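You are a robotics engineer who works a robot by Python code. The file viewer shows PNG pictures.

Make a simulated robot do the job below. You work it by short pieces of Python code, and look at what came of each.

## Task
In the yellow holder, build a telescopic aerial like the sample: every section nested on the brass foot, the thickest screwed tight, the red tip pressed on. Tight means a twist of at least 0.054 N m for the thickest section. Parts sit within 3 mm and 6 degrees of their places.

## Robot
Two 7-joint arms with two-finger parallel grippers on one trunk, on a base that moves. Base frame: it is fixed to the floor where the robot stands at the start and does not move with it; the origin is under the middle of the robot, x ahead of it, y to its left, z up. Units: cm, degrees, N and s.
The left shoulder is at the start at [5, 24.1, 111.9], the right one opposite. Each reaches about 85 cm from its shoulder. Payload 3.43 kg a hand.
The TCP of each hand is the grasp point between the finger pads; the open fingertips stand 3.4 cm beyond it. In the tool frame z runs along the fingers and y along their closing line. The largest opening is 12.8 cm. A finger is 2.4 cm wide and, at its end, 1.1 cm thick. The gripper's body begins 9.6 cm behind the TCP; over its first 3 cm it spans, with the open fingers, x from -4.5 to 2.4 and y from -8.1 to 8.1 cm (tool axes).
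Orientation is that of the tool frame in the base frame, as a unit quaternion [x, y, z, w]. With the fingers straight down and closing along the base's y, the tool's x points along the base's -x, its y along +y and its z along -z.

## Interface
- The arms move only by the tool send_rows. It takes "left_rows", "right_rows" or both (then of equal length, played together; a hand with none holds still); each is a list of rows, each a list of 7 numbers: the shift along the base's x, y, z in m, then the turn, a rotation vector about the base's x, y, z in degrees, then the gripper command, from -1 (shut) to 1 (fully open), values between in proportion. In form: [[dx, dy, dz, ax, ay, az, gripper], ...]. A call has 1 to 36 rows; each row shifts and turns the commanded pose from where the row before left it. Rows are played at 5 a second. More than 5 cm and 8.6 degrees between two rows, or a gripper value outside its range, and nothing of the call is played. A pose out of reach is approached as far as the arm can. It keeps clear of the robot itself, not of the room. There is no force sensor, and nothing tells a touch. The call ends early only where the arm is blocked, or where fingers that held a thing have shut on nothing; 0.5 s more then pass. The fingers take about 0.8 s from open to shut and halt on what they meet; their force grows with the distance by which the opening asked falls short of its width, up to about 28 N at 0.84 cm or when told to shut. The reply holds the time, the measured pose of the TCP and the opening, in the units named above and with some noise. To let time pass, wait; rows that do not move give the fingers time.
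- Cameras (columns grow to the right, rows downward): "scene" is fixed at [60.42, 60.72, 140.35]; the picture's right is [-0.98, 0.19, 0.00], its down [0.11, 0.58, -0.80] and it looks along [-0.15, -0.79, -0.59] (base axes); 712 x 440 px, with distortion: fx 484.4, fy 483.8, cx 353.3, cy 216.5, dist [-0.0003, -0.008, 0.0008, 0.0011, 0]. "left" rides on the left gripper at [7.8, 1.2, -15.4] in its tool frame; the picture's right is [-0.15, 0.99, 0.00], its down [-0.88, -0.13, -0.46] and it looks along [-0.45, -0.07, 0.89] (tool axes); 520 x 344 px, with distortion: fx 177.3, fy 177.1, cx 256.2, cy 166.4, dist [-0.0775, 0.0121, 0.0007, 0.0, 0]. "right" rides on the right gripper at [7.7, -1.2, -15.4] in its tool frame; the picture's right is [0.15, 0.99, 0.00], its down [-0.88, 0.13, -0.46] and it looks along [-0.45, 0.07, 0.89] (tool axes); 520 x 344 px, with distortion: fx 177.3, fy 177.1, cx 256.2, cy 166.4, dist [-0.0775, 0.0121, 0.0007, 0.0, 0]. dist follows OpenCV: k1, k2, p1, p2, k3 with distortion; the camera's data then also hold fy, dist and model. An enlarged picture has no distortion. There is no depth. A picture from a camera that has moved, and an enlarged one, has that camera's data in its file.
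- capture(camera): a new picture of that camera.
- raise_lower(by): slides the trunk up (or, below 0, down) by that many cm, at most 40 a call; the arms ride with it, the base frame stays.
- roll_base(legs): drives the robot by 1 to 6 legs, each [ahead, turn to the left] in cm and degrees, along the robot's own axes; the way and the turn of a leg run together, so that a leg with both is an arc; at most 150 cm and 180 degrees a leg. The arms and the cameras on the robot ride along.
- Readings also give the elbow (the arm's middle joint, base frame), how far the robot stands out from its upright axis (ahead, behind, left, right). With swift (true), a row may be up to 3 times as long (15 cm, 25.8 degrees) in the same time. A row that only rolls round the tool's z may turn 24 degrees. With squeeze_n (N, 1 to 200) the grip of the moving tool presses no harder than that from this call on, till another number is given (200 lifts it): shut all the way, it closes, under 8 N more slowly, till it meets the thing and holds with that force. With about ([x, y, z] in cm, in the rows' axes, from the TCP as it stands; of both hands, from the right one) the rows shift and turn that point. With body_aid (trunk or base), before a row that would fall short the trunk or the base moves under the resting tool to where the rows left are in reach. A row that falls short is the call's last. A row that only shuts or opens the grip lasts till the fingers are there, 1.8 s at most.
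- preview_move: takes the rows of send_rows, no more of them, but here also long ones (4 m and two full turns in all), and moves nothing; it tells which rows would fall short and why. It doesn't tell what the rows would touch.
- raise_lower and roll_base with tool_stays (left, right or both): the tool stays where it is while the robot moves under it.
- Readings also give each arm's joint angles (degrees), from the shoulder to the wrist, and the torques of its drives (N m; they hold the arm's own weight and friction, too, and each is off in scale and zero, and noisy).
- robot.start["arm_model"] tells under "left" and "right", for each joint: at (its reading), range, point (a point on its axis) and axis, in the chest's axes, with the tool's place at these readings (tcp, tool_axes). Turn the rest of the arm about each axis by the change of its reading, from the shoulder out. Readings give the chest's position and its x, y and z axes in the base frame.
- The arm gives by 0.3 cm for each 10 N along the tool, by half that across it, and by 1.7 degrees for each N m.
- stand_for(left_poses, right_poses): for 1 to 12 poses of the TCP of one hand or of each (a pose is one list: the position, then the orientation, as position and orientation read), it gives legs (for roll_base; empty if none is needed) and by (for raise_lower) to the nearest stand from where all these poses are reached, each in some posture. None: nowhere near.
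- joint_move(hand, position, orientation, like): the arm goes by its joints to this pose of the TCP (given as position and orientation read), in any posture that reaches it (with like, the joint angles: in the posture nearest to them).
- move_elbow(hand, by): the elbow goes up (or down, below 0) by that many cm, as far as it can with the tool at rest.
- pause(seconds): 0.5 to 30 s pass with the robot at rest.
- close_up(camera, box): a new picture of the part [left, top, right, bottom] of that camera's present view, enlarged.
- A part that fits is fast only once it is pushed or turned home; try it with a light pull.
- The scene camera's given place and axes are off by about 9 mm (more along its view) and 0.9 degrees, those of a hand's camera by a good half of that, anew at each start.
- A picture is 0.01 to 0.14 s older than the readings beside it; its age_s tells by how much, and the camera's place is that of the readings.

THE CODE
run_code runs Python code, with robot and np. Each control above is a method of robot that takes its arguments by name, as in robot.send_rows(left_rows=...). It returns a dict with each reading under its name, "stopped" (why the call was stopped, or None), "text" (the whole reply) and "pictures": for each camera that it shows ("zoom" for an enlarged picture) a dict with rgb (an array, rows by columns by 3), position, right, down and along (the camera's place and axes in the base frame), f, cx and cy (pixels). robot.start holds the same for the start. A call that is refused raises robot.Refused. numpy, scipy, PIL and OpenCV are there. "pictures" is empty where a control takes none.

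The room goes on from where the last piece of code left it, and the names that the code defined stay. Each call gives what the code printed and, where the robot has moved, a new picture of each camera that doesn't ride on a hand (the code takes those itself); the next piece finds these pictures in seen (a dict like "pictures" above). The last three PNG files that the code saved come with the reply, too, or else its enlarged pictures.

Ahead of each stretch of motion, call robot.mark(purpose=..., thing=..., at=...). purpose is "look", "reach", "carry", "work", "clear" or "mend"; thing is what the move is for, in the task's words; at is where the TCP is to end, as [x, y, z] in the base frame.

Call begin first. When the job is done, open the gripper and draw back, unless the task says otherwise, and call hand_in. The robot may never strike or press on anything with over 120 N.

Request:
begin()

```text
The code runs in /workdir/runs/start0.
time: 0.0
left_position: [44.03, 0.53, 110.53]
left_orientation: [0.0, 1.0, 0.0, 0.001]
left_finger_gap: 12.78
left_joint angles: [111.8, 8.7, -78.5, 75.5, 108.1, -108.9, 72.2]
left_joint torques: [14.07, 1.4, 4.86, -2.27, 0.11, -0.03, 0.14]
left_elbow: [33.51, 26.72, 123.78]
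right_position: [33.59, -38.26, 109.91]
right_orientation: [0.001, 1.0, 0.0, 0.0]
right_finger_gap: 12.8
right_joint angles: [-5.0, 115.0, 30.9, 109.4, -57.3, 103.1, -148.7]
right_joint torques: [7.45, 7.75, 5.34, -1.89, -0.08, 0.0, 0.2]
right_elbow: [7.94, -51.89, 125.72]
trunk travel left (down, up): [-29.0, 11.1]
robot x, y, heading: [-0.18, -0.15, -0.1]
stands out: [48.6, 28.0, 33.4, 59.0]
chest position: [-0.02, -0.03, 111.81]
chest axes: [[1.0, 0.0, 0.0], [0.0, 1.0, 0.0], [0.0, 0.0, 1.0]]
at 0 s; pictures: scene
```

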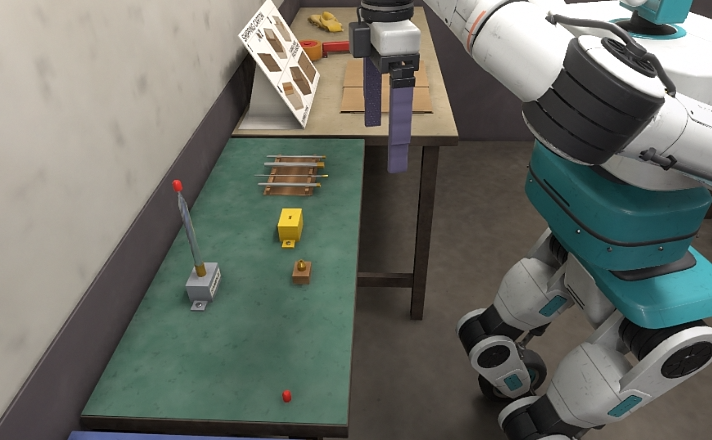

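```python
from PIL import Image
import json
print(robot.start.keys())
print(robot.start['arm_model'])
def sv(p,name):
    Image.fromarray(np.asarray(p['rgb']).astype(np.uint8)).save(name)
Z={}
for n,b in dict(rack=[245,140,345,210],hold=[255,195,335,295],samp=[150,170,250,320]).items():
    r=robot.close_up(camera='scene',box=b)
    p=r['pictures']['zoom']; Z[n]=p
    print({k:v for k,v in p.items() if k!='rgb'},p['rgb'].shape)
    sv(p,n+'.png')
```

```text
dict_keys(['stopped', 'text', 'time', 'left_position', 'left_orientation', 'left_finger_gap', 'left_joint angles', 'left_joint torques', 'left_elbow', 'right_position', 'right_orientation', 'right_finger_gap', 'right_joint angles', 'right_joint torques', 'right_elbow', 'trunk travel left (down, up)', 'robot x, y, heading', 'stands out', 'chest position', 'chest axes', 'pictures', 'arm_model'])
{'left': {'at': [111.76, 8.68, -78.45, 75.51, 108.14, -108.92, 72.18], 'range': [[-66.0, 170.0], [-23.0, 147.0], [-147.0, 147.0], [2.0, 144.0], [-164.0, 164.0], [-115.0, 115.0], [-172.0, 172.0]], 'point': [[5.0, 17.67, 0.0], [5.0, 24.11, 0.0], [13.54, 25.52, 3.41], [33.59, 26.86, 11.84], [38.13, 19.0, 15.55], [44.06, 0.64, 22.17], [44.06, 0.63, 16.67]], 'axis': [[0.0, -1.0, 0.0], [-0.3707, 0.0, 0.9288], [-0.9181, -0.151, -0.3664], [0.3912, -0.1979, -0.8988], [-0.2909, 0.8999, -0.3248], [-0.9515, -0.3076, 0.0], [-0.0002, 0.0006, 1.0]], 'slides': [False, False, False, False, False, False, False], 'tcp': [44.07, 0.62, -1.43], 'tool_axes': [[-1.0, -0.0016, -0.0002], [-0.0016, 1.0, -0.0006], [0.0002, -0.0006, -1.0]]}, 'right': {'at': [-4.97, 115.04, 30.86, 109.38, -57.27, 103.09, -148.67], 'range': [[-66.0, 170.0], [-23.0, 147.0], [-147.0, 147.0], [2.0, 144.0], [-164.0, 164.0], [-115.0, 115.0], [-172.0, 172.0]], 'point': [[5.0, -17.68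, 0.0], [5.0, -24.12, 0.0], [5.34, -32.54, 3.92], [7.93, -51.77, 13.85], [16.58, -48.48, 17.08], [33.57, -38.17, 21.7], [33.57, -38.17, 16.2]], 'axis': [[0.0, -1.0, 0.0], [-0.9962, 0.0, 0.0867], [0.0367, -0.906, 0.4216], [-0.4435, 0.3633, 0.8193], [0.8326, 0.5054, 0.2266], [-0.5189, 0.8549, -0.0001], [0.0002, 0.0, -1.0]], 'slides': [False, False, False, False, False, False, False], 'tcp': [33.57, -38.17, -1.9], 'tool_axes': [[-1.0, 0.0012, -0.0002], [0.0012, 1.0, 0.0], [0.0002, 0.0, -1.0]]}}
{'position': array([ 60.42,  60.72, 140.35]), 'right': array([-0.9815,  0.1916,  0.    ]), 'down': array([ 0.114 ,  0.5838, -0.8038]), 'along': array([-0.154 , -0.789 , -0.5948]), 'f': 3053.5, 'cx': 723.8, 'cy': 483.3, 'age_s': 0.125} (443, 712, 3)
{'position': array([ 60.42,  60.72, 140.35]), 'right': array([-0.9815,  0.1916,  0.    ]), 'down': array([ 0.114 ,  0.5838, -0.8038]), 'along': array([-0.154 , -0.789 , -0.5948]), 'f': 2141.5, 'cx': 613.8, 'cy': 95.2, 'age_s': 0.125} (443, 712, 3)
{'position': array([ 60.42,  60.72, 140.35]), 'right': array([-0.9815,  0.1916,  0.    ]), 'down': array([ 0.114 ,  0.5838, -0.8038]), 'along': array([-0.154 , -0.789 , -0.5948]), 'f': 1426.1, 'cx': 807.9, 'cy': 137.4, 'age_s': 0.125} (443, 712, 3)
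at 0 s; pictures: rack.png, hold.png, samp.png
```

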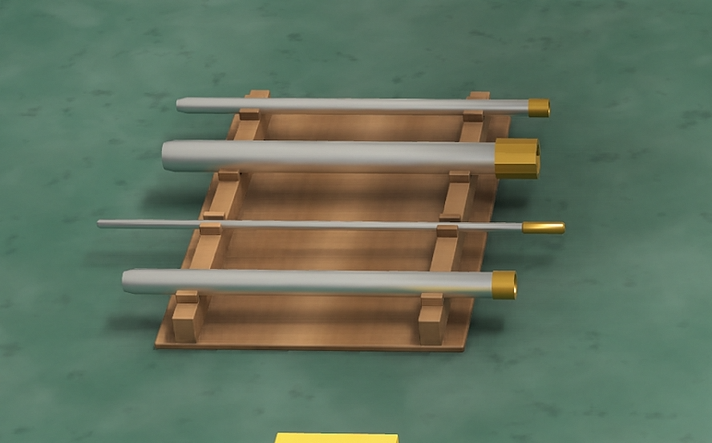

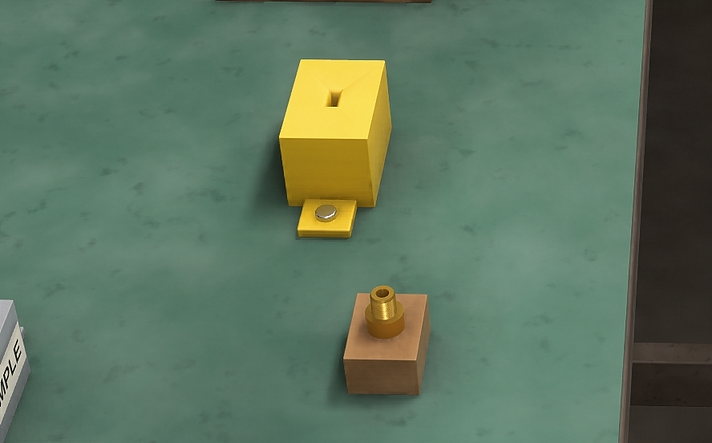

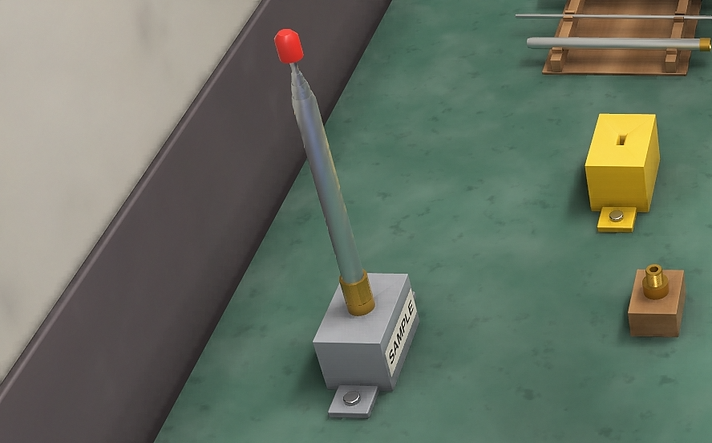

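```python
for n,b in dict(foot=[280,252,322,288],hold2=[268,202,316,252],tip=[266,382,306,410]).items():
    r=robot.close_up(camera='scene',box=b)
    p=r['pictures']['zoom']; Z[n]=p
    print({k:v for k,v in p.items() if k in('f','cx','cy')},p['rgb'].shape)
    sv(p,n+'.png')
```

```text
{'f': 5947.4, 'cx': 998.1, 'cy': -436.7} (443, 712, 3)
{'f': 4283.0, 'cx': 898.1, 'cy': 128.1} (443, 712, 3)
{'f': 7585.2, 'cx': 1411.1, 'cy': -2592.2} (443, 712, 3)
at 0 s; pictures: foot.png, hold2.png, tip.png
```

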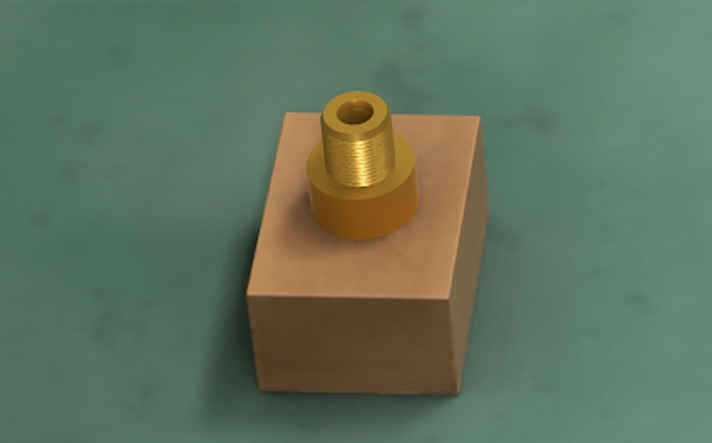

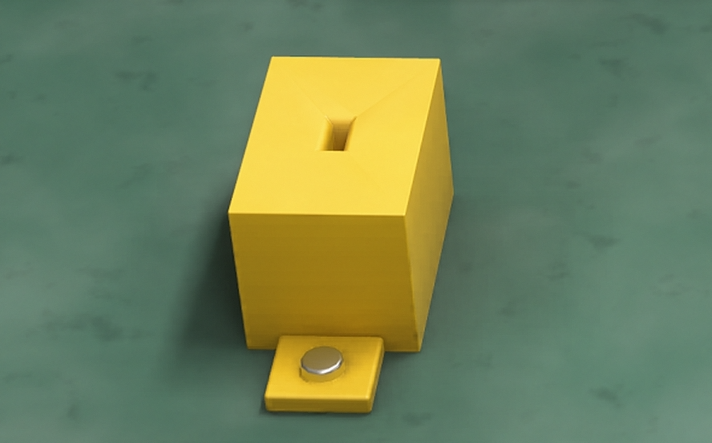

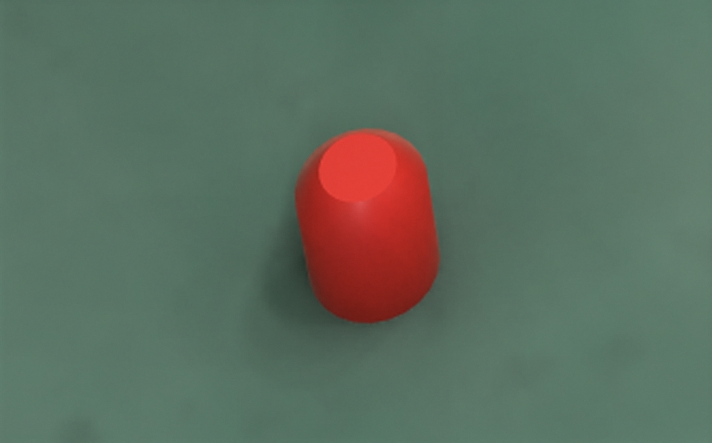

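```python
for n in ['left','right']:
    r=robot.capture(camera=n)
    p=r['pictures'][n]; Z[n+'0']=p
    print({k:v for k,v in p.items() if k!='rgb'},p['rgb'].shape)
    sv(p,n+'0.png')
print({k:v for k,v in robot.start['pictures']['scene'].items() if k!='rgb'})
```

```text
{'position': array([ 36.33,   1.89, 125.86]), 'right': array([ 1.448e-01,  9.895e-01, -5.000e-04]), 'down': array([ 0.8805, -0.1286,  0.4563]), 'along': array([ 0.4514, -0.0666, -0.8898]), 'f': 177.3, 'cx': 256.2, 'cy': 166.4, 'fy': 177.1, 'dist': array([-0.0775,  0.0121,  0.0007,  0.    ,  0.    ]), 'model': 'radial', 'age_s': 0.11} (344, 520, 3)
{'position': array([ 25.87, -39.33, 125.43]), 'right': array([-0.1442,  0.9895,  0.    ]), 'down': array([0.8809, 0.1283, 0.4556]), 'along': array([ 0.4509,  0.0657, -0.8901]), 'f': 177.3, 'cx': 256.2, 'cy': 166.4, 'fy': 177.1, 'dist': array([-0.0775,  0.0121,  0.0007,  0.    ,  0.    ]), 'model': 'radial', 'age_s': 0.125} (344, 520, 3)
{'position': array([ 60.42,  60.72, 140.35]), 'right': array([-0.9815,  0.1916,  0.    ]), 'down': array([ 0.114 ,  0.5838, -0.8038]), 'along': array([-0.154 , -0.789 , -0.5948]), 'f': 484.4, 'cx': 353.3, 'cy': 216.5, 'fy': 483.8, 'dist': array([-0.0003, -0.008 ,  0.0008,  0.0011,  0.    ]), 'model': 'radial', 'age_s': 0.125}
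at 0 s; pictures: left0.png, right0.png
```

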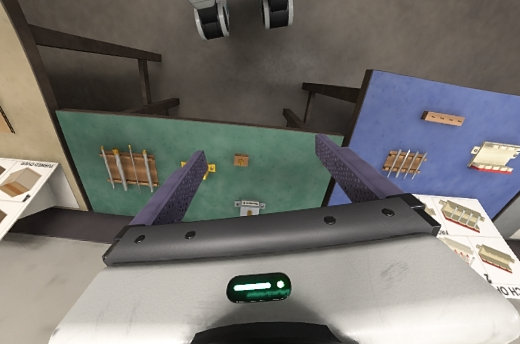

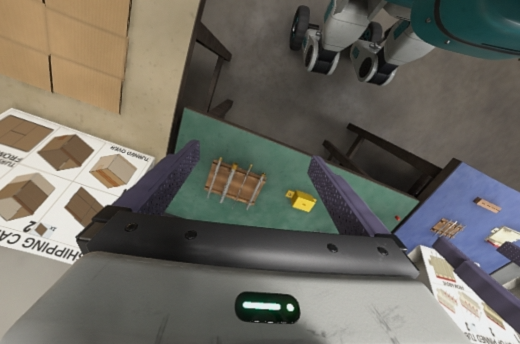

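```python
def cu(cam,box,name,save=True):
    r=robot.close_up(camera=cam,box=box)
    p=r['pictures']['zoom']; Z[name]=p
    p['pose']={k:r[k] for k in r if k.endswith('position') or k.endswith('orientation')}
    if save: sv(p,name+'.png')
    print(name,{k:v for k,v in p.items() if k in('f','cx','cy')},p['rgb'].shape)
    return p
cu('left',[85,130,175,200],'L_rack')
cu('left',[170,140,290,220],'L_mid')
cu('right',[195,145,325,225],'R_mid');
```

```text
L_rack {'f': 813.9, 'cx': 873.4, 'cy': 180.8} (347, 520, 3)
L_mid {'f': 749.3, 'cx': 374.7, 'cy': 114.3} (347, 520, 3)
R_mid {'f': 695.6, 'cx': 244.3, 'cy': 98.7} (347, 520, 3)
at 0 s; pictures: L_rack.png, L_mid.png, R_mid.png
```

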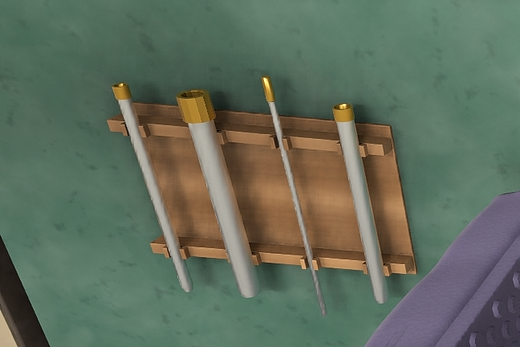

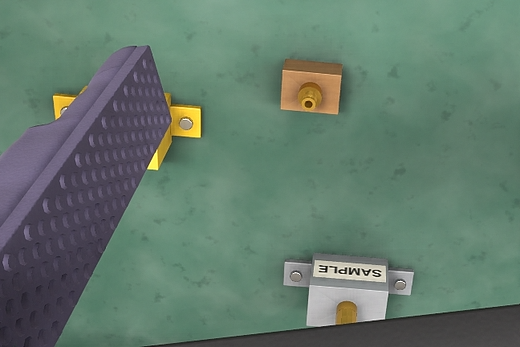

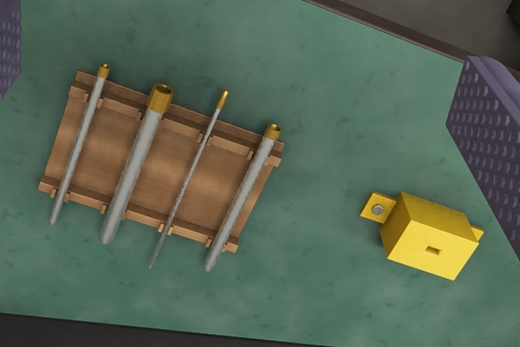

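```python
from scipy.spatial.transform import Rotation as Rot
from scipy.optimize import least_squares
import cv2
np.set_printoptions(precision=3,suppress=True)
def ray(p,u,v):
    if 'dist' in p:
        K=np.array([[p['f'],0,p['cx']],[0,p['fy'],p['cy']],[0,0,1]])
        x,y=cv2.undistortPoints(np.array([[[u,v]]],float),K,np.array(p['dist']))[0,0]
    else:
        x=(u-p['cx'])/p['f'];y=(v-p['cy'])/p['f']
    d=p['right']*x+p['down']*y+p['along']
    return np.array(p['position'],float),d/np.linalg.norm(d)
def proj(p,X):
    X=np.asarray(X,float)-p['position']
    z=X@p['along'];x=X@p['right']/z;y=X@p['down']/z
    if 'dist' in p:
        k1,k2,p1,p2,k3=p['dist'];r2=x*x+y*y;s=1+k1*r2+k2*r2**2+k3*r2**3
        x,y=x*s+2*p1*x*y+p2*(r2+2*x*x),y*s+p1*(r2+2*y*y)+2*p2*x*y
        return np.stack([p['cx']+p['f']*x,p['cy']+p['fy']*y],-1)
    return np.stack([p['cx']+p['f']*x,p['cy']+p['f']*y],-1)
def tri(*obs):
    A=np.zeros((3,3));b=np.zeros(3);rs=[]
    for n,u,v in obs:
        o,d=ray(Z[n] if isinstance(n,str) else n,u,v);M=np.eye(3)-np.outer(d,d);A+=M;b+=M@o;rs.append((o,M))
    X=np.linalg.solve(A,b)
    return X,np.array([np.linalg.norm(M@(X-o)) for o,M in rs])
def onz(n,u,v,z):
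    o,d=ray(Z[n] if isinstance(n,str) else n,u,v);return o+d*(z-o[2])/d[2]
print('foot top',tri(('foot',355,111),('L_mid',309,103)))
print('slot',tri(('hold2',337,135),('R_mid',433,250)))
print('thin brass end',tri(('rack',564,228),('L_rack',265,76),('R_mid',225,92)))
print('thin tip',tri(('rack',97,223),('L_rack',324,315),('R_mid',151,268)))
print('s2 brass',tri(('rack',549,108),('L_rack',120,85),('R_mid',105,67)))
print('s2 tip',tri(('rack',177,104),('L_rack',188,291),('R_mid',53,223)))
print('s4 brass',tri(('rack',538,158),('L_rack',191,95),('R_mid',164,89)))
print('s4 tip',tri(('rack',163,155),('L_rack',249,296),('R_mid',106,242)))
print('s3 brass',tri(('rack',515,285),('L_rack',342,107),('R_mid',275,127)))
print('s3 tip',tri(('rack',123,280),('L_rack',382,302),('R_mid',209,270)))
print('wood corner top',tri(('foot',248,295),('L_mid',338,114)))
print('bolt',tri(('hold2',322,359),('L_mid',186,123)))
```

```text
foot top (array([57.189, -5.526, 81.784]), array([0.054, 0.054]))
slot (array([ 58.372, -19.379,  82.014]), array([0.53, 0.53]))
thin brass end (array([ 47.894, -37.114,  79.587]), array([0.42 , 0.46 , 0.834]))
thin tip (array([ 65.065, -41.213,  79.66 ]), array([0.438, 0.369, 0.791]))
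s2 brass (array([ 47.109, -45.905,  79.781]), array([0.369, 0.457, 0.778]))
s2 tip (array([ 61.607, -49.397,  79.82 ]), array([0.372, 0.289, 0.659]))
s4 brass (array([ 48.169, -41.584,  80.108]), array([0.375, 0.358, 0.695]))
s4 tip (array([ 62.407, -44.993,  80.215]), array([0.51 , 0.304, 0.798]))
s3 brass (array([ 50.269, -33.094,  79.872]), array([0.385, 0.344, 0.684]))
s3 tip (array([ 64.283, -36.395,  80.038]), array([0.486, 0.294, 0.774]))
wood corner top (array([59.113, -3.981, 79.921]), array([0.133, 0.133]))
bolt (array([ 58.933, -14.985,  78.725]), array([0.058, 0.058]))
at 0 s; pictures: none, as the robot has not moved
```

```python
cu('scene',[160,174,204,214],'samp_top')
cu('scene',[180,255,230,295],'samp_bot')
cu('scene',[305,150,335,192],'rack_brass');
```

```text
samp_top {'f': 5340.6, 'cx': 2247.8, 'cy': 470.5} (443, 712, 3)
samp_bot {'f': 5351.5, 'cx': 1995.9, 'cy': -425.5} (443, 712, 3)
rack_brass {'f': 5101.1, 'cx': 706.6, 'cy': 701.3} (443, 712, 3)
at 0 s; pictures: samp_top.png, samp_bot.png, rack_brass.png
```

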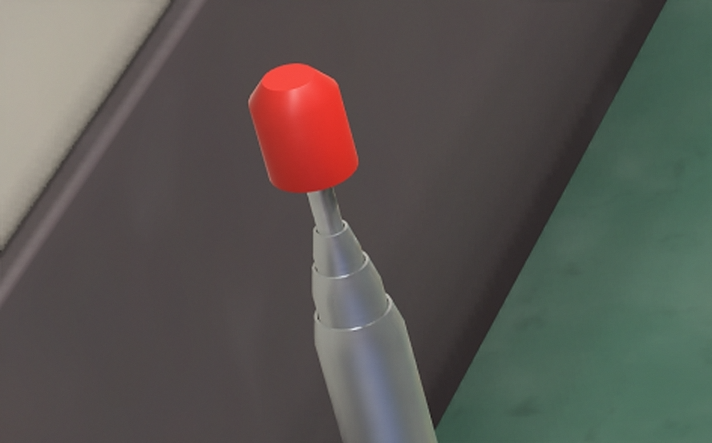

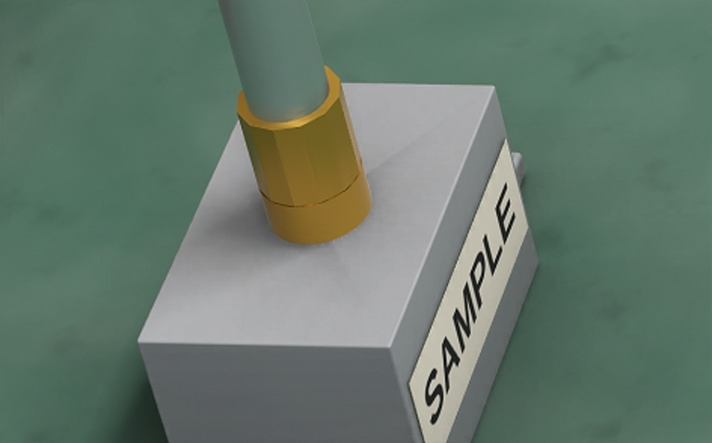

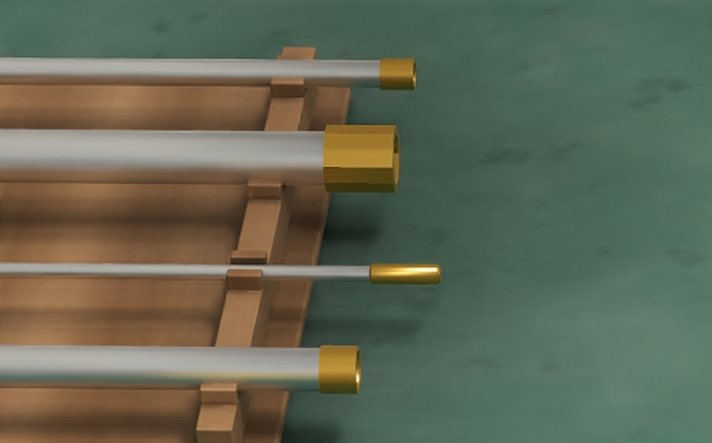

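```python
cu('scene',[250,150,280,192],'rack_tips')
cu('left',[97,140,152,165],'L_brass')
cu('left',[225,148,257,172],'L_foot');
```

```text
rack_tips {'f': 5091.2, 'cx': 1284.5, 'cy': 700.8} (443, 712, 3)
L_brass {'f': 1468.4, 'cx': 1406.9, 'cy': 296.6} (347, 520, 3)
L_foot {'f': 2414.7, 'cx': 467.9, 'cy': 260.5} (347, 520, 3)
at 0 s; pictures: rack_tips.png, L_brass.png, L_foot.png
```

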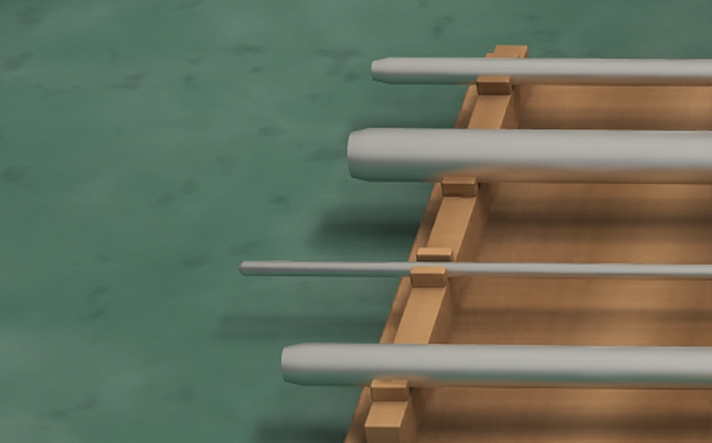

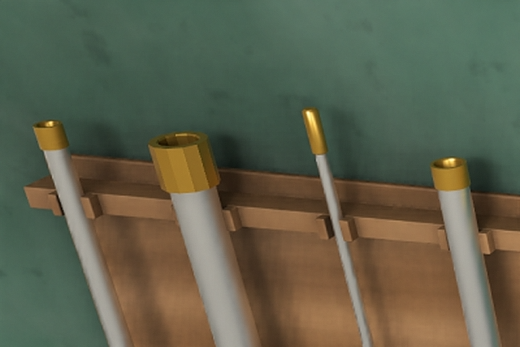

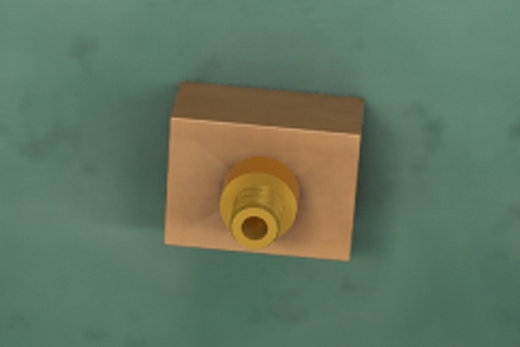

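```python
cu('scene',[345,50,435,180],'S_fing')
cu('left',[180,135,230,175],'L_f1')
cu('left',[300,120,350,165],'L_f2');
```

```text
S_fing {'f': 1644.8, 'cx': 231.4, 'cy': 566.5} (443, 712, 3)
L_f1 {'f': 1509.2, 'cx': 701.3, 'cy': 272.7} (347, 520, 3)
L_f2 {'f': 1325.1, 'cx': -265.0, 'cy': 357.2} (347, 520, 3)
at 0 s; pictures: S_fing.png, L_f1.png, L_f2.png
```

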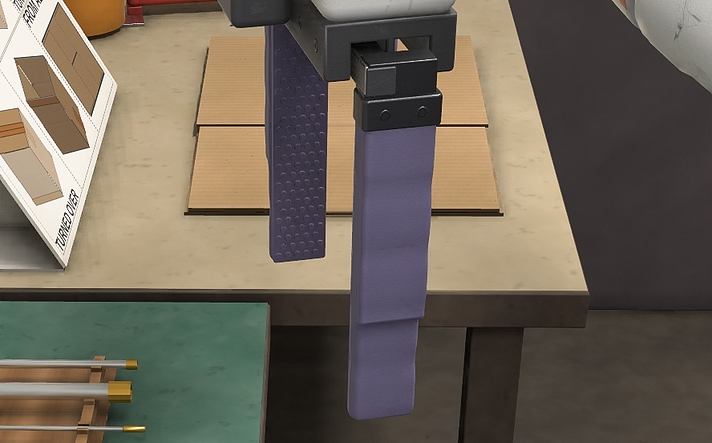

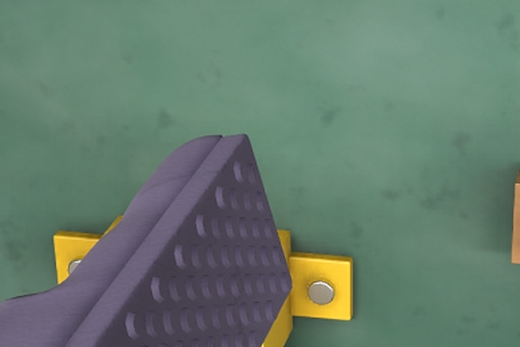

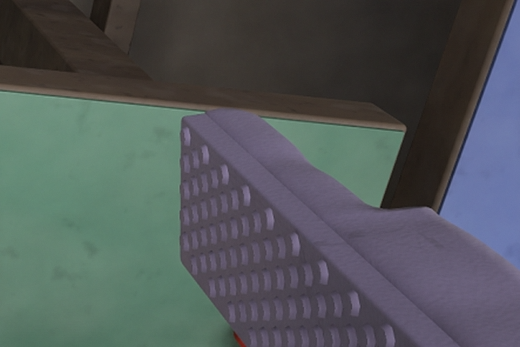

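```python
def T(p,h):
    return np.array(p['pose'][h+'_position']),Rot.from_quat(p['pose'][h+'_orientation'])
cu('right',[170,128,220,172],'R_f1')
cu('right',[295,145,345,190],'R_f2')
cu('right',[278,183,324,217],'R_hold')
for n,h in [('S_fing','left'),('L_f1','left'),('L_f2','left'),('R_f1','right'),('R_f2','right')]:
    t,R=T(Z[n],h)
    print(n,t,Z[n]['position'])
    for sy in(-1,1):
        for sx in (1,-1):
            print('  ',sx,sy,proj(Z[n],t+R.apply([1.2*sx,6.4*sy,3.4])))
```

```text
R_f1 {'f': 1364.0, 'cx': 738.6, 'cy': 303.1} (347, 520, 3)
R_f2 {'f': 1336.0, 'cx': -228.5, 'cy': 164.7} (347, 520, 3)
R_hold {'f': 1762.1, 'cx': -191.7, 'cy': -166.0} (347, 520, 3)
Traceback (most recent call last):
  File "code9", line 8, in <module>
    t,R=T(Z[n],h)
        ~^^^^^^^^
  File "code9", line 3, in T
    return np.array(p['pose'][h+'_position']),Rot.from_quat(p['pose'][h+'_orientation'])
                    ~~~~~~~~~^^^^^^^^^^^^^^^
KeyError: 'left_position'
at 0 s; pictures: R_f1.png, R_f2.png, R_hold.png
```

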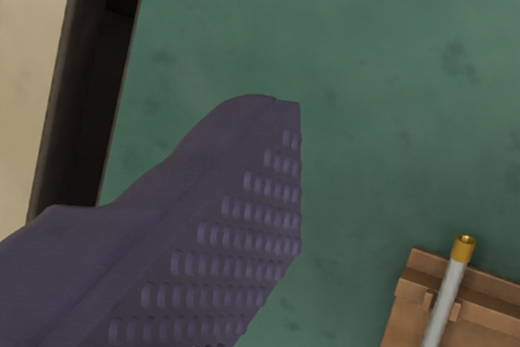

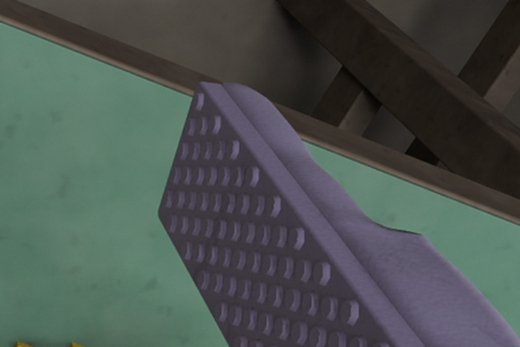

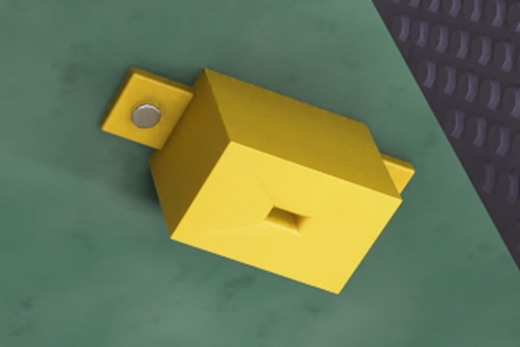

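```python
r=robot.close_up(camera='scene',box=[0,0,100,100]); print(r.keys(), r['text'])
r=robot.capture(camera='left'); print(r.keys(), r['text'], r['pictures']['left']['position'],r['pictures']['left']['along'])
S=dict(robot.start)
for n in Z: Z[n]['pose']={k:S[k] for k in S if k.endswith('position') or k.endswith('orientation')}
for n,h in [('S_fing','left'),('L_f1','left'),('L_f2','left'),('R_f1','right'),('R_f2','right')]:
    t,R=T(Z[n],h)
    print(n,t,Z[n]['position'],Z[n]['along'],R.inv().apply(Z[n]['position']-t))
    for sy in(-1,1):
        for sx in (1,-1):
            print('  ',sx,sy,proj(Z[n],t+R.apply([1.2*sx,6.4*sy,3.4])))
```

```text
dict_keys(['stopped', 'text', '4.36 times; it has an f, cx and cy of its own', 'pictures']) 4.36 times; it has an f, cx and cy of its own
dict_keys(['stopped', 'text', 'taken', 'pictures']) taken [ 36.33   1.89 125.86] [ 0.451 -0.067 -0.89 ]
S_fing [ 44.03   0.53 110.53] [ 60.42  60.72 140.35] [-0.154 -0.789 -0.595] [-16.45   60.19  -29.787]
   1 -1 [330.061 255.654]
   -1 -1 [278.642 260.047]
   1 1 [407.558 396.647]
   -1 1 [348.539 402.541]
L_f1 [ 44.03   0.53 110.53] [ 36.33   1.89 125.86] [ 0.451 -0.067 -0.89 ] [  7.669   1.36  -15.345]
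   1 -1 [196.762 136.165]
   -1 -1 [247.18  293.697]
   1 1 [1166.415    1.203]
   -1 1 [1167.525  172.492]
L_f2 [ 44.03   0.53 110.53] [ 36.33   1.89 125.86] [ 0.451 -0.067 -0.89 ] [  7.669   1.36  -15.345]
   1 -1 [-707.992  237.32 ]
   -1 -1 [-663.724  375.636]
   1 1 [143.378 118.822]
   -1 1 [144.352 269.216]
R_f1 [ 33.59 -38.26 109.91] [ 25.87 -39.33 125.43] [ 0.451  0.066 -0.89 ] [  7.718  -1.085 -15.52 ]
   1 -1 [302.537  52.326]
   -1 -1 [302.206 206.138]
   1 1 [1172.603  174.855]
   -1 1 [1128.216  316.322]
R_f2 [ 33.59 -38.26 109.91] [ 25.87 -39.33 125.43] [ 0.451  0.066 -0.89 ] [  7.718  -1.085 -15.52 ]
   1 -1 [-655.612  -80.927]
   -1 -1 [-655.935   69.728]
   1 1 [196.593  39.087]
   -1 1 [153.118 177.65 ]
at 0 s; pictures: 025_zoom.png
```

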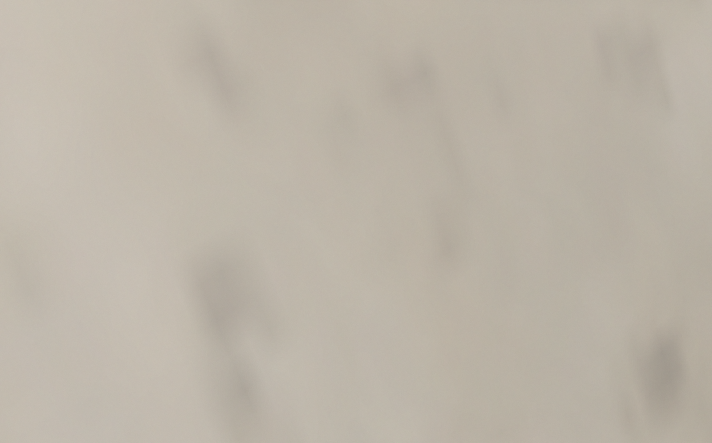

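```python
def cu(cam,box,name,save=True):
    r=robot.close_up(camera=cam,box=[float(b) for b in box])
    p=r['pictures']['zoom']; Z[name]=p; p['cam']=cam
    p['pose']={k:S[k] for k in S if k.endswith('position') or k.endswith('orientation') or k.endswith('gap')}
    if save: sv(p,name+'.png')
    return p
for n in Z: Z[n]['cam']='left' if n.startswith('L_') or n=='left0' else 'right' if n.startswith('R_') or n=='right0' else 'scene'
def sheet(names,out,cols=2):
    ims=[np.asarray(Z[n]['rgb']).astype(np.uint8) for n in names]
    H=max(i.shape[0] for i in ims);W=max(i.shape[1] for i in ims)
    rows=(len(ims)+cols-1)//cols
    A=np.zeros((rows*H,cols*W,3),np.uint8)
    for k,i in enumerate(ims): A[k//cols*H:k//cols*H+i.shape[0],k%cols*W:k%cols*W+i.shape[1]]=i
    Image.fromarray(A).save(out)
cu('right',[380,185,440,230],'R_tip')
cu('scene',[270,380,360,438],'S_corner')
cu('right',[160,95,210,130],'R_corner');
```

```text
at 0 s; pictures: R_tip.png, S_corner.png, R_corner.png
```

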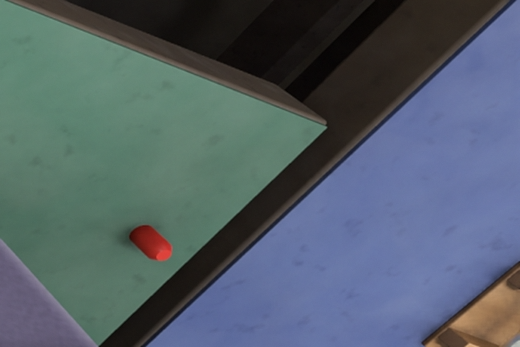

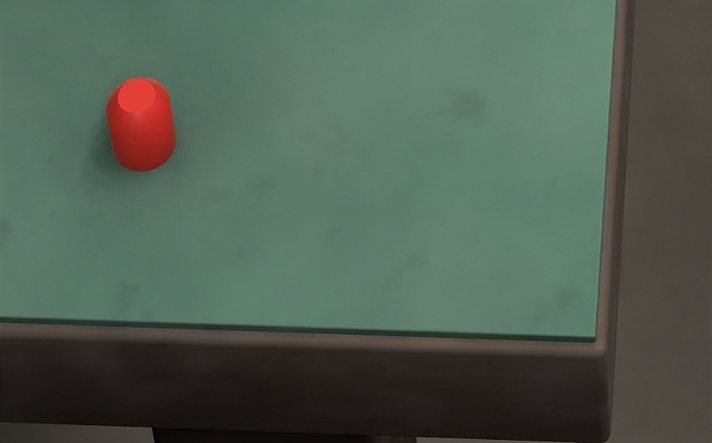

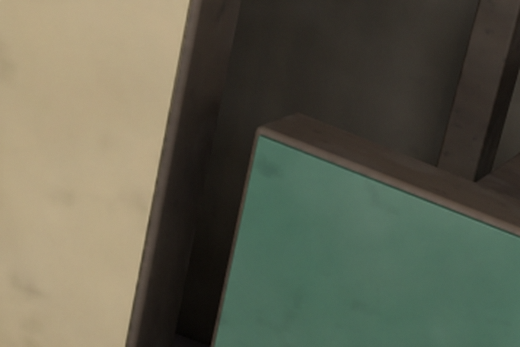

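```python
cu('scene',[320,120,400,170],'S_corner2')
cu('left',[40,95,85,128],'L_corner2')
cu('right',[200,153,272,213],'R_rack');
```

```text
at 0 s; pictures: S_corner2.png, L_corner2.png, R_rack.png
```

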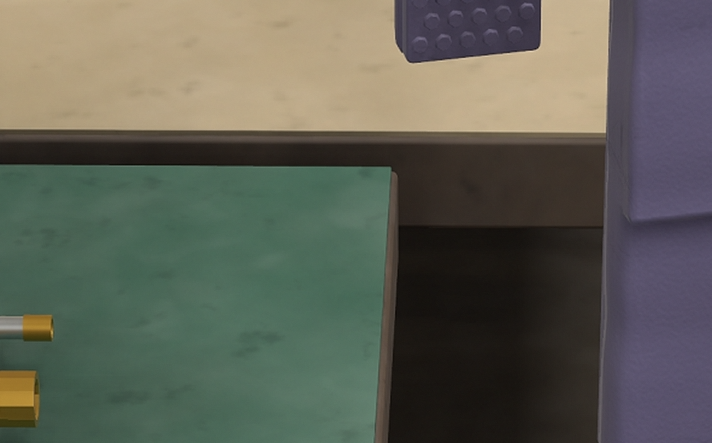

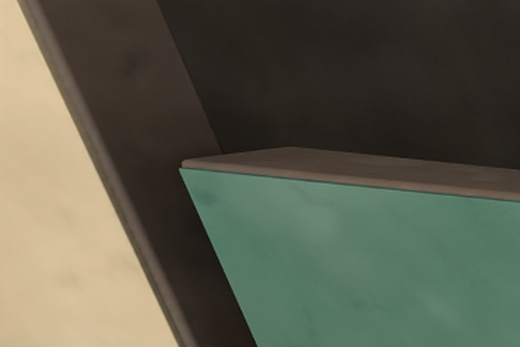

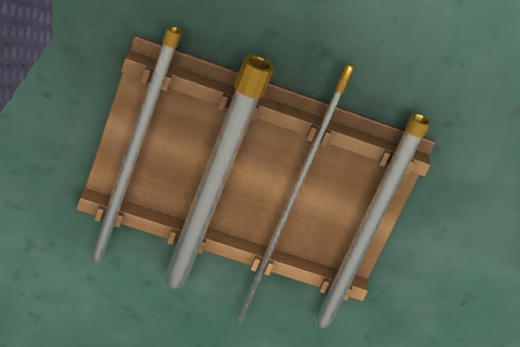

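```python
def Rc(p):
    M=np.stack([p['right'],p['down'],p['along']],1);U,_,V=np.linalg.svd(M);return U@V
# nominal mounts
def mk_mount(s):
    al=np.array([-0.4512,-s*0.0661,0.8900]);ri=np.array([-s*0.1448,0.9895,0]);dn=np.cross(al,ri)
    M=np.stack([ri,dn,al],1);U,_,V=np.linalg.svd(M);return np.array([7.75,s*1.2,-15.4]),U@V
MOUNT={'left':mk_mount(1),'right':mk_mount(-1)}
def tcp_from_pic(p,h=None):
    h=h or p['cam'];mp,mR=MOUNT[h];R=Rc(p)@mR.T;return np.array(p['position'])-R@mp,R
def hand(h):
    return tcp_from_pic(robot.capture(camera=h)['pictures'][h],h)
H0={h:hand(h) for h in('left','right')};print(H0)
for n in Z: Z[n]['hands']=H0
OBS={ # static points
 'hA':[('hold2',272,57),('R_hold',171,238)],'hB':[('hold2',440,59),('R_hold',232,141)],
 'hC':[('hold2',229,212),('R_hold',338,293)],'hD':[('hold2',405,215),('R_hold',402,198)],
 'hBb':[('hold2',454,195),('R_hold',206,68)],
 'wA':[('foot',286,113),('L_foot',165,244)],'wB':[('foot',479,116),('L_foot',171,117)],
 'wC':[('foot',248,295),('L_foot',350,261)],'wD':[('foot',449,298),('L_foot',360,134)],
 'wDb':[('foot',459,394),('L_foot',364,98)],
 'foottop':[('foot',355,108),('L_foot',254,228)],
 'bolt1':[('hold2',322,358),('L_f1',321,293)],
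 'c1':[('S_corner',596,336),('R_tip',326,127),('L_f2',404,133)],
 'c2':[('S_corner2',391,167),('R_corner',259,136),('L_corner2',179,169)],
 'redtop':[('tip',357,166),('R_tip',164,254)],
 's1b':[('rack_brass',440,274),('L_brass',309,110),('R_rack',350,67)],
 's2b':[('rack_brass',414,74),('L_brass',47,124),('R_rack',174,30)],
 's3b':[('rack_brass',358,370),('L_brass',448,163),('R_rack',420,119)],
 's4b':[('rack_brass',396,158),('L_brass',178,141),('R_rack',259,63)],
 's1t':[('rack_tips',241,268),('L_rack',324,315),('R_rack',239,322)],
 's2t':[('rack_tips',373,70),('L_rack',188,290),('R_rack',97,259)],
 's3t':[('rack_tips',284,364),('L_rack',381,301),('R_rack',324,323)],
 's4t':[('rack_tips',351,155),('L_rack',249,293),('R_rack',176,283)],
}
FOBS=[('L_f1','left',1,-1,246,134),('L_f1','left',-1,-1,291,287),('L_f2','left',1,1,181,117),('L_f2','left',-1,1,181,260),
('R_f1','right',1,-1,300,103),('R_f1','right',-1,-1,301,251),('R_f2','right',1,1,200,82),('R_f2','right',-1,1,159,214),
('S_corner2','left',1,-1,540,48),('S_corner2','left',-1,-1,408,63)]
SAMEZ=[['hA','hB','hC','hD'],['wA','wB','wC','wD'],['c1','c2','hBb','wDb'],['s1b','s1t'],['s2b','s2t'],['s3b','s3t'],['s4b','s4t']]
COR={c:np.zeros(6) for c in('scene','left','right')}
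def fix(p,cor=None):
    if isinstance(p,str): p=Z[p]
    c=(cor or COR)[p['cam']];R=Rc(p);q=dict(p)
    q['position']=np.array(p['position'])+R@c[:3];R2=R@Rot.from_rotvec(c[3:]).as_matrix()
    q['right'],q['down'],q['along']=R2.T;return q
def ftri(*obs): return tri(*[(fix(n),u,v) for n,u,v in obs])
def BA(verbose=True):
    global COR,PT,FG
    names=list(OBS);X0=np.concatenate([np.concatenate([COR[c] for c in('scene','left','right')]),[1.2,6.4,3.4]]+[ftri(*OBS[n])[0] for n in names])
    def res(x,lab=None):
        cor={c:x[6*i:6*i+6] for i,c in enumerate(('scene','left','right'))};fg=x[18:21];P=dict(zip(names,x[21:].reshape(-1,3)));r=[];F={}
        def g(n):
            if n not in F:F[n]=fix(n,cor)
            return F[n]
        for n in names:
            for im,u,v in OBS[n]:
                e=proj(g(im),P[n])-[u,v];r+=list(e/1.2)
                if lab is not None: lab.append((n,im,e))
        for im,h,sx,sy,u,v,*gap in FOBS:
            t,R=Z[im]['hands'][h];hw=fg[1] if not gap else gap[0]/2+fg[1]-6.4
            e=proj(g(im),t+R@np.array([sx*fg[0],sy*hw,fg[2]]))-[u,v];r+=list(e/2)
            if lab is not None: lab.append(('f',im,e))
        for s in SAMEZ:
            z=np.array([P[n][2] for n in s]);r+=list((z-z.mean())/0.03)
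        r+=list(cor['scene']/np.array([.5,.5,.8,.01,.01,.01]))
        for c in('left','right'): r+=list(cor[c]/np.array([.3,.3,.45,.006,.006,.006]))
        r+=list((fg-[1.2,6.4,3.4])/[.05,.04,.05])
        return np.array(r)
    s=least_squares(res,X0,loss='soft_l1');x=s.x
    COR={c:x[6*i:6*i+6] for i,c in enumerate(('scene','left','right'))};FG=x[18:21];PT=dict(zip(names,x[21:].reshape(-1,3)))
    sd=np.sqrt(np.diag(np.linalg.inv(s.jac.T@s.jac)))
    lab=[];res(x,lab)
    print('cost',s.cost,'n',len(s.fun),'FG',FG)
    for i,c in enumerate(COR): print(c,COR[c][:3],np.degrees(COR[c][3:]),sd[6*i:6*i+3])
    print('big',[(a,b,e.round(1).tolist()) for a,b,e in lab if np.abs(e).max()>2.5])
    if verbose:
        for i,n in enumerate(names): print(n,PT[n],sd[21+3*i:24+3*i])
BA()
```

```text
{'left': (array([ 44.084,   0.681, 110.463]), array([[-1.   , -0.   ,  0.   ],
       [-0.   ,  1.   , -0.001],
       [-0.   , -0.001, -1.   ]])), 'right': (array([ 33.615, -38.136, 110.027]), array([[-1.   ,  0.001, -0.   ],
       [ 0.001,  1.   , -0.   ],
       [ 0.   , -0.   , -1.   ]]))}
cost 19.249960021664577 n 173 FG [1.174 6.502 3.405]
scene [ 0.389 -0.193  0.76 ] [-0.012 -0.317  0.984] [0.136 0.105 0.272]
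left [-0.472  0.192 -0.377] [ 0.236  0.056 -0.065] [0.04  0.061 0.124]
right [ 0.053 -0.281 -0.253] [0.782 0.102 0.406] [0.037 0.062 0.129]
big [('s4t', 'L_rack', [2.8, 0.2]), ('f', 'L_f1', [0.5, -2.8])]
hA [ 59.159 -22.999  81.975] [0.082 0.061 0.111]
hB [ 55.313 -22.025  81.981] [0.075 0.056 0.109]
hC [ 60.588 -17.238  81.973] [0.083 0.065 0.111]
hD [ 56.74  -16.282  81.959] [0.076 0.06  0.109]
hBb [ 55.311 -21.975  78.032] [0.083 0.059 0.123]
wA [58.183 -8.317 80.   ] [0.079 0.048 0.125]
wB [55.322 -7.613 79.997] [0.074 0.044 0.124]
wC [59.139 -4.46  80.004] [0.082 0.05  0.125]
wD [56.262 -3.768 79.995] [0.076 0.047 0.124]
wDb [56.26  -3.767 78.047] [0.079 0.052 0.128]
foottop [57.224 -6.056 81.879] [0.075 0.047 0.12 ]
bolt1 [ 58.965 -15.519  78.843] [0.084 0.069 0.14 ]
c1 [54.723 24.18  78.029] [0.099 0.12  0.13 ]
c2 [ 34.479 -56.776  78.032] [0.101 0.102 0.131]
redtop [62.309 18.632 79.553] [0.104 0.112 0.138]
s1b [ 47.489 -37.378  79.583] [0.082 0.069 0.128]
s2b [ 46.689 -46.227  79.73 ] [0.088 0.084 0.133]
s3b [ 49.895 -33.413  79.856] [0.077 0.067 0.124]
s4b [ 47.775 -41.883  80.046] [0.084 0.078 0.129]
s1t [ 64.663 -41.643  79.57 ] [0.106 0.095 0.133]
s2t [ 61.207 -49.821  79.738] [0.109 0.114 0.138]
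s3t [ 63.857 -36.854  79.862] [0.102 0.101 0.129]
s4t [ 61.931 -45.342  80.05 ] [0.105 0.101 0.134]
at 0 s; pictures: none, as the robot has not moved
```

```python
def fz(n,u,v,z): return onz(fix(n),u,v,z)
HC=np.mean([PT[k] for k in('hA','hB','hC','hD')],0);print('holder',HC)
for uv in[(327,118),(356,119),(318,151),(347,151)]: print('slot',fz('hold2',*uv,HC[2]))
for uv in[(276,205),(311,215),(265,221),(299,234)]: print('slotR',fz('R_hold',*uv,HC[2]))
a=fz('samp_bot',139,341,HC[2]);b=fz('samp_bot',493,86,HC[2]);SC=(a+b)/2;print('sample',a,b,SC)
def zon(n,u,v,xy):
    o,d=ray(fix(n),u,v);t=((np.array(xy[:2])-o[:2])@d[:2])/(d[:2]@d[:2]);X=o+t*d;return X[2].round(2),np.linalg.norm(X[:2]-xy[:2]).round(2)
for nm,n,u,v in[('red top','samp_top',288,77),('red bottom','samp_top',314,167),('s2 top','samp_top',331,227),('s3 top','samp_top',340,263),('s4 top','samp_top',352,309),('nut top','samp_bot',289,94),('nut bottom','samp_bot',310,171),('collar bottom','samp_bot',320,208)]: print(nm,zon(n,u,v,SC))
print('foot collar top',zon('foot',361,166,PT['foottop']),'bottom',zon('foot',365,203,PT['foottop']))
R0=np.diag([-1.,1,-1])
def Rt(yaw,tilt=0): return (Rot.from_euler('z',yaw,degrees=True)*Rot.from_euler('y',-tilt,degrees=True)).as_matrix()@R0
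def rv(Ra,Rb): return Rot.from_matrix(Rb@Ra.T).as_rotvec(degrees=True)
def G(gap): return float(np.clip(gap/6.4-1,-1,1))
CMD={h:[H0[h][0].copy(),H0[h][1].copy(),12.8] for h in H0}
def longrows(h,wps):
    p,R,g=CMD[h];rows=[]
    for q,Q,gg in wps:
        rows.append([*((np.array(q)-p)/100),*rv(R,Q),G(gg)]);p,R=np.array(q,float),Q
    return [[float(x) for x in r] for r in rows]
F=PT['foottop']
r=robot.preview_move(right_rows=longrows('right',[([55,-18,96],Rt(-14),4),([F[0],F[1],89],Rt(-14),4),([F[0],F[1],83.6],Rt(-14),4),([HC[0],HC[1],89],Rt(-14),4),([56,-39.5,90],Rt(-14),3),([56,-39.5,82.1],Rt(-14),3),([56,-39.5,92],Rt(-14),3),([55.6,-19,96],Rt(-14,90),3),([55.6,-19,90],Rt(-14,90),3),([55.6,-19,110],Rt(-14,90),3),([HC[0],HC[1],99],Rt(-14),4)]))
print(r)
```

```text
holder [ 57.95  -19.636  81.972]
slot [ 58.114 -20.299  81.972]
slot [ 57.466 -20.113  81.972]
slot [ 58.431 -19.075  81.972]
slot [ 57.786 -18.93   81.972]
slotR [ 57.486 -20.078  81.972]
slotR [ 57.715 -18.906  81.972]
slotR [ 58.134 -20.259  81.972]
slotR [ 58.484 -19.081  81.972]
sample [77.248 -3.863 81.972] [72.025 -8.699 81.972] [74.636 -6.281 81.972]
red top (np.float64(101.24), np.float64(0.04))
red bottom (np.float64(99.76), np.float64(0.02))
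s2 top (np.float64(98.75), np.float64(0.02))
s3 top (np.float64(98.15), np.float64(0.03))
s4 top (np.float64(97.36), np.float64(0.04))
nut top (np.float64(84.43), np.float64(0.01))
nut bottom (np.float64(82.81), np.float64(0.0))
collar bottom (np.float64(82.02), np.float64(0.0))
foot collar top (np.float64(80.74), np.float64(0.01)) bottom (np.float64(80.0), np.float64(0.01))
{'stopped': None, 'text': 'right hand would fall short: row 1, 2, 3, 4, 5, 8, 9, 10, 11 (row 1: joint 1, 2 at its end (1 is at the shoulder); short by 3.1 cm and 1.0 degrees; another posture of the arm reaches the last pose; with body_aid the robot looks for a place from which the rows are in reach)', 'right hand would fall short': 'row 1, 2, 3, 4, 5, 8, 9, 10, 11 (row 1: joint 1, 2 at its end (1 is at the shoulder); short by 3.1 cm and 1.0 degrees; another posture of the arm reaches the last pose; with body_aid the robot looks for a place from which the rows are in reach)', 'pictures': {}}
at 0 s; pictures: scene
```

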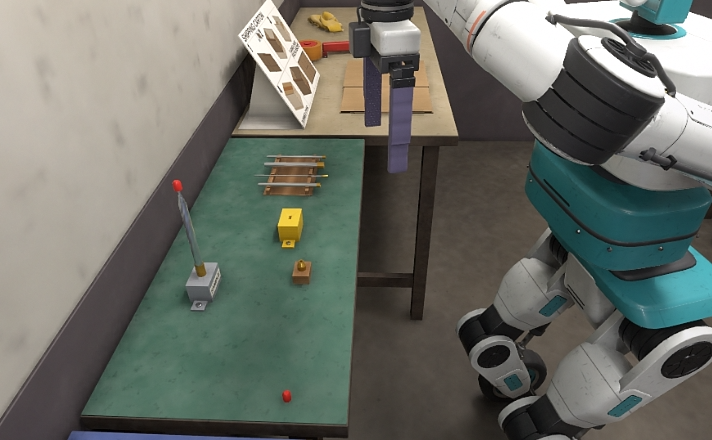

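```python
AM=robot.start['arm_model']
CH=np.array(S['chest position'],float)
def FK(h,q,ch=None):
    m=AM[h];ch=CH if ch is None else ch;R=np.eye(3);t=np.zeros(3);pts=[];axs=[]
    for i in range(7):
        a=np.array(m['axis'][i]);a=a/np.linalg.norm(a);p=np.array(m['point'][i])
        pts.append(R@p+t+ch);axs.append(R@a)
        Ri=Rot.from_rotvec(a*np.radians(q[i]-m['at'][i])).as_matrix()
        t=t+R@(p-Ri@p);R=R@Ri
    return R@np.array(m['tcp'])+t+ch,R@np.array(m['tool_axes']).T,np.array(pts),np.array(axs)
def IK(h,p,R,q0,ch=None,it=60):
    q=np.array(q0,float);rg=np.array(AM[h]['range'])
    for _ in range(it):
        t,Q,P,A=FK(h,q,ch);e=np.r_[(np.array(p)-t)/30,Rot.from_matrix(R@Q.T).as_rotvec()]
        if np.linalg.norm(e)<1e-4:break
        J=np.r_[np.cross(A,t-P).T/30,A.T];dq=J.T@np.linalg.solve(J@J.T+1e-4*np.eye(6),e)
        dq*=min(1,0.3/np.abs(dq).max());q=np.clip(q+np.degrees(dq),rg[:,0],rg[:,1])
    return q,np.linalg.norm(e)
def sols(h,p,R,n=60,ch=None):
    rg=np.array(AM[h]['range']);out=[];rs=np.random.RandomState(0)
    for _ in range(n):
        q,e=IK(h,p,R,rs.uniform(rg[:,0],rg[:,1]),ch)
        if e<1e-3: out.append((min((q-rg[:,0]).min(),(rg[:,1]-q).min()),q))
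    out.sort(key=lambda a:-a[0]);return out
for nm,p,R in[('foot',[F[0],F[1],84],Rt(-14)),('hold',[HC[0],HC[1],86],Rt(-14)),('rack',[54,-48,82],Rt(-14)),('horiz low',[55.6,-19,90],Rt(-14,90)),('horiz high',[55.6,-19,110],Rt(-14,90)),('screw',[HC[0],HC[1],98],Rt(-14))]:
    print(nm)
    for m,q in sols('right',p,R,40)[:7]: print('  ',round(m),q.round(0),FK('right',q)[2][3].round(0))
```

```text
foot
   32 [  90.    9.  -99.   57.  -85.   82. -118.] [ 36. -27. 111.]
   29 [ 86.   9. -91.  57.  88. -86.  62.] [ 36. -27. 110.]
   21 [  79.    8.  -77.   57. -106.   94. -119.] [ 35. -27. 106.]
   20 [  78.    8.  -74.   57. -108.   95. -119.] [ 35. -27. 106.]
   12 [  70.    5.  -57.   57.   56. -103.   57.] [ 34. -25. 102.]
   10 [  68.    3.  -53.   57. -129.  105. -125.] [ 34. -24. 101.]
   10 [  68.    3.  -52.   57.   50. -105.   55.] [ 34. -24. 101.]
hold
   35 [  96.   27. -105.   66.  -80.   80. -128.] [ 33. -36. 114.]
   26 [ 86.  28. -87.  66.  87. -89.  53.] [ 33. -37. 110.]
   16 [ 109.   21. -131.   66.  -58.   68. -133.] [ 33. -34. 120.]
   13 [  73.   25.  -62.   66. -113.  102. -130.] [ 33. -35. 104.]
   8 [  68.   21.  -51.   66.   58. -107.   47.] [ 33. -34. 102.]
   7 [  67.   21.  -50.   66. -123.  108. -133.] [ 33. -34. 102.]
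   7 [  66.   20.  -48.   66.   55. -108.   46.] [ 33. -34. 101.]
rack
   29 [  98.   53. -118.   60.  106.  -74.   17.] [ 25. -48. 114.]
   21 [ 93.  -2. 109.  60.  77.  75. 138.] [ 36. -25. 113.]
   20 [ 91.  -3. 105.  60.  82.  78. 138.] [ 36. -25. 112.]
   20 [ 78.  -3.  82.  60. -76. -90. -42.] [ 35. -24. 106.]
   19 [ 62.  50. -49.  60.  66. -96.  16.] [ 24. -47. 103.]
   17 [ 60.  49. -45.  60.  63. -98.  15.] [ 24. -47. 102.]
   16 [104.   4. 131.  60.  53.  64. 144.] [ 35. -28. 118.]
horiz low
   31 [ 28.  33. -61. 113. 131.  78. -96.] [ 18. -40.  88.]
   31 [  2.   9. -28. 113. -61. -49.  62.] [  8. -28.  81.]
   30 [  1.   7. -26. 113. -62. -47.  60.] [  7. -27.  81.]
   29 [ 35.  36. -70. 113. 135.  83. -91.] [ 21. -41.  91.]
   28 [ 42.  37. -78. 113. -42. -87.  93.] [ 23. -41.  93.]
   26 [ 46.  38. -83. 113. -40. -89.  95.] [ 24. -42.  94.]
   26 [ 42.  37. -79. 113. 138.  87. -87.] [ 23. -41.  93.]
horiz high
   15 [ 60.  36. -62. 129. -17. -98.  69.] [ 28. -41. 100.]
   15 [ 58.  36. -61. 129. -18. -97.  67.] [ 28. -41.  99.]
   15 [ 53.  33. -55. 129. -21. -96.  62.] [ 27. -40.  97.]
   15 [ 37.  19. -37. 129. -30. -86.  43.] [ 24. -33.  89.]
   15 [ 33.  14. -33. 129. -33. -83.  38.] [ 23. -30.  87.]
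   15 [ 30.   9. -30. 129. -34. -80.  33.] [ 22. -28.  86.]
   14 [ 22.  -9. -19. 129. -39. -68.  16.] [ 18. -18.  84.]
screw
   20 [ 119.   21. -127.   63.  -54.   81. -135.] [ 32. -34. 125.]
   20 [ 104.   26.  -96.   63.  -79.   95. -129.] [ 33. -36. 118.]
   6 [  89.   24.  -67.   63. -101.  109. -129.] [ 34. -35. 112.]
   4 [  87.   23.  -63.   63.   75. -111.   50.] [ 34. -35. 111.]
   2 [  85.   22.  -60.   63. -108.  113. -130.] [ 34. -34. 110.]
   1 [  84.   22.  -57.   63.   70. -114.   49.] [ 34. -34. 110.]
   0 [  83.   21.  -56.   63. -112.  115. -131.] [ 34. -34. 110.]
at 0 s; pictures: none, as the robot has not moved
```

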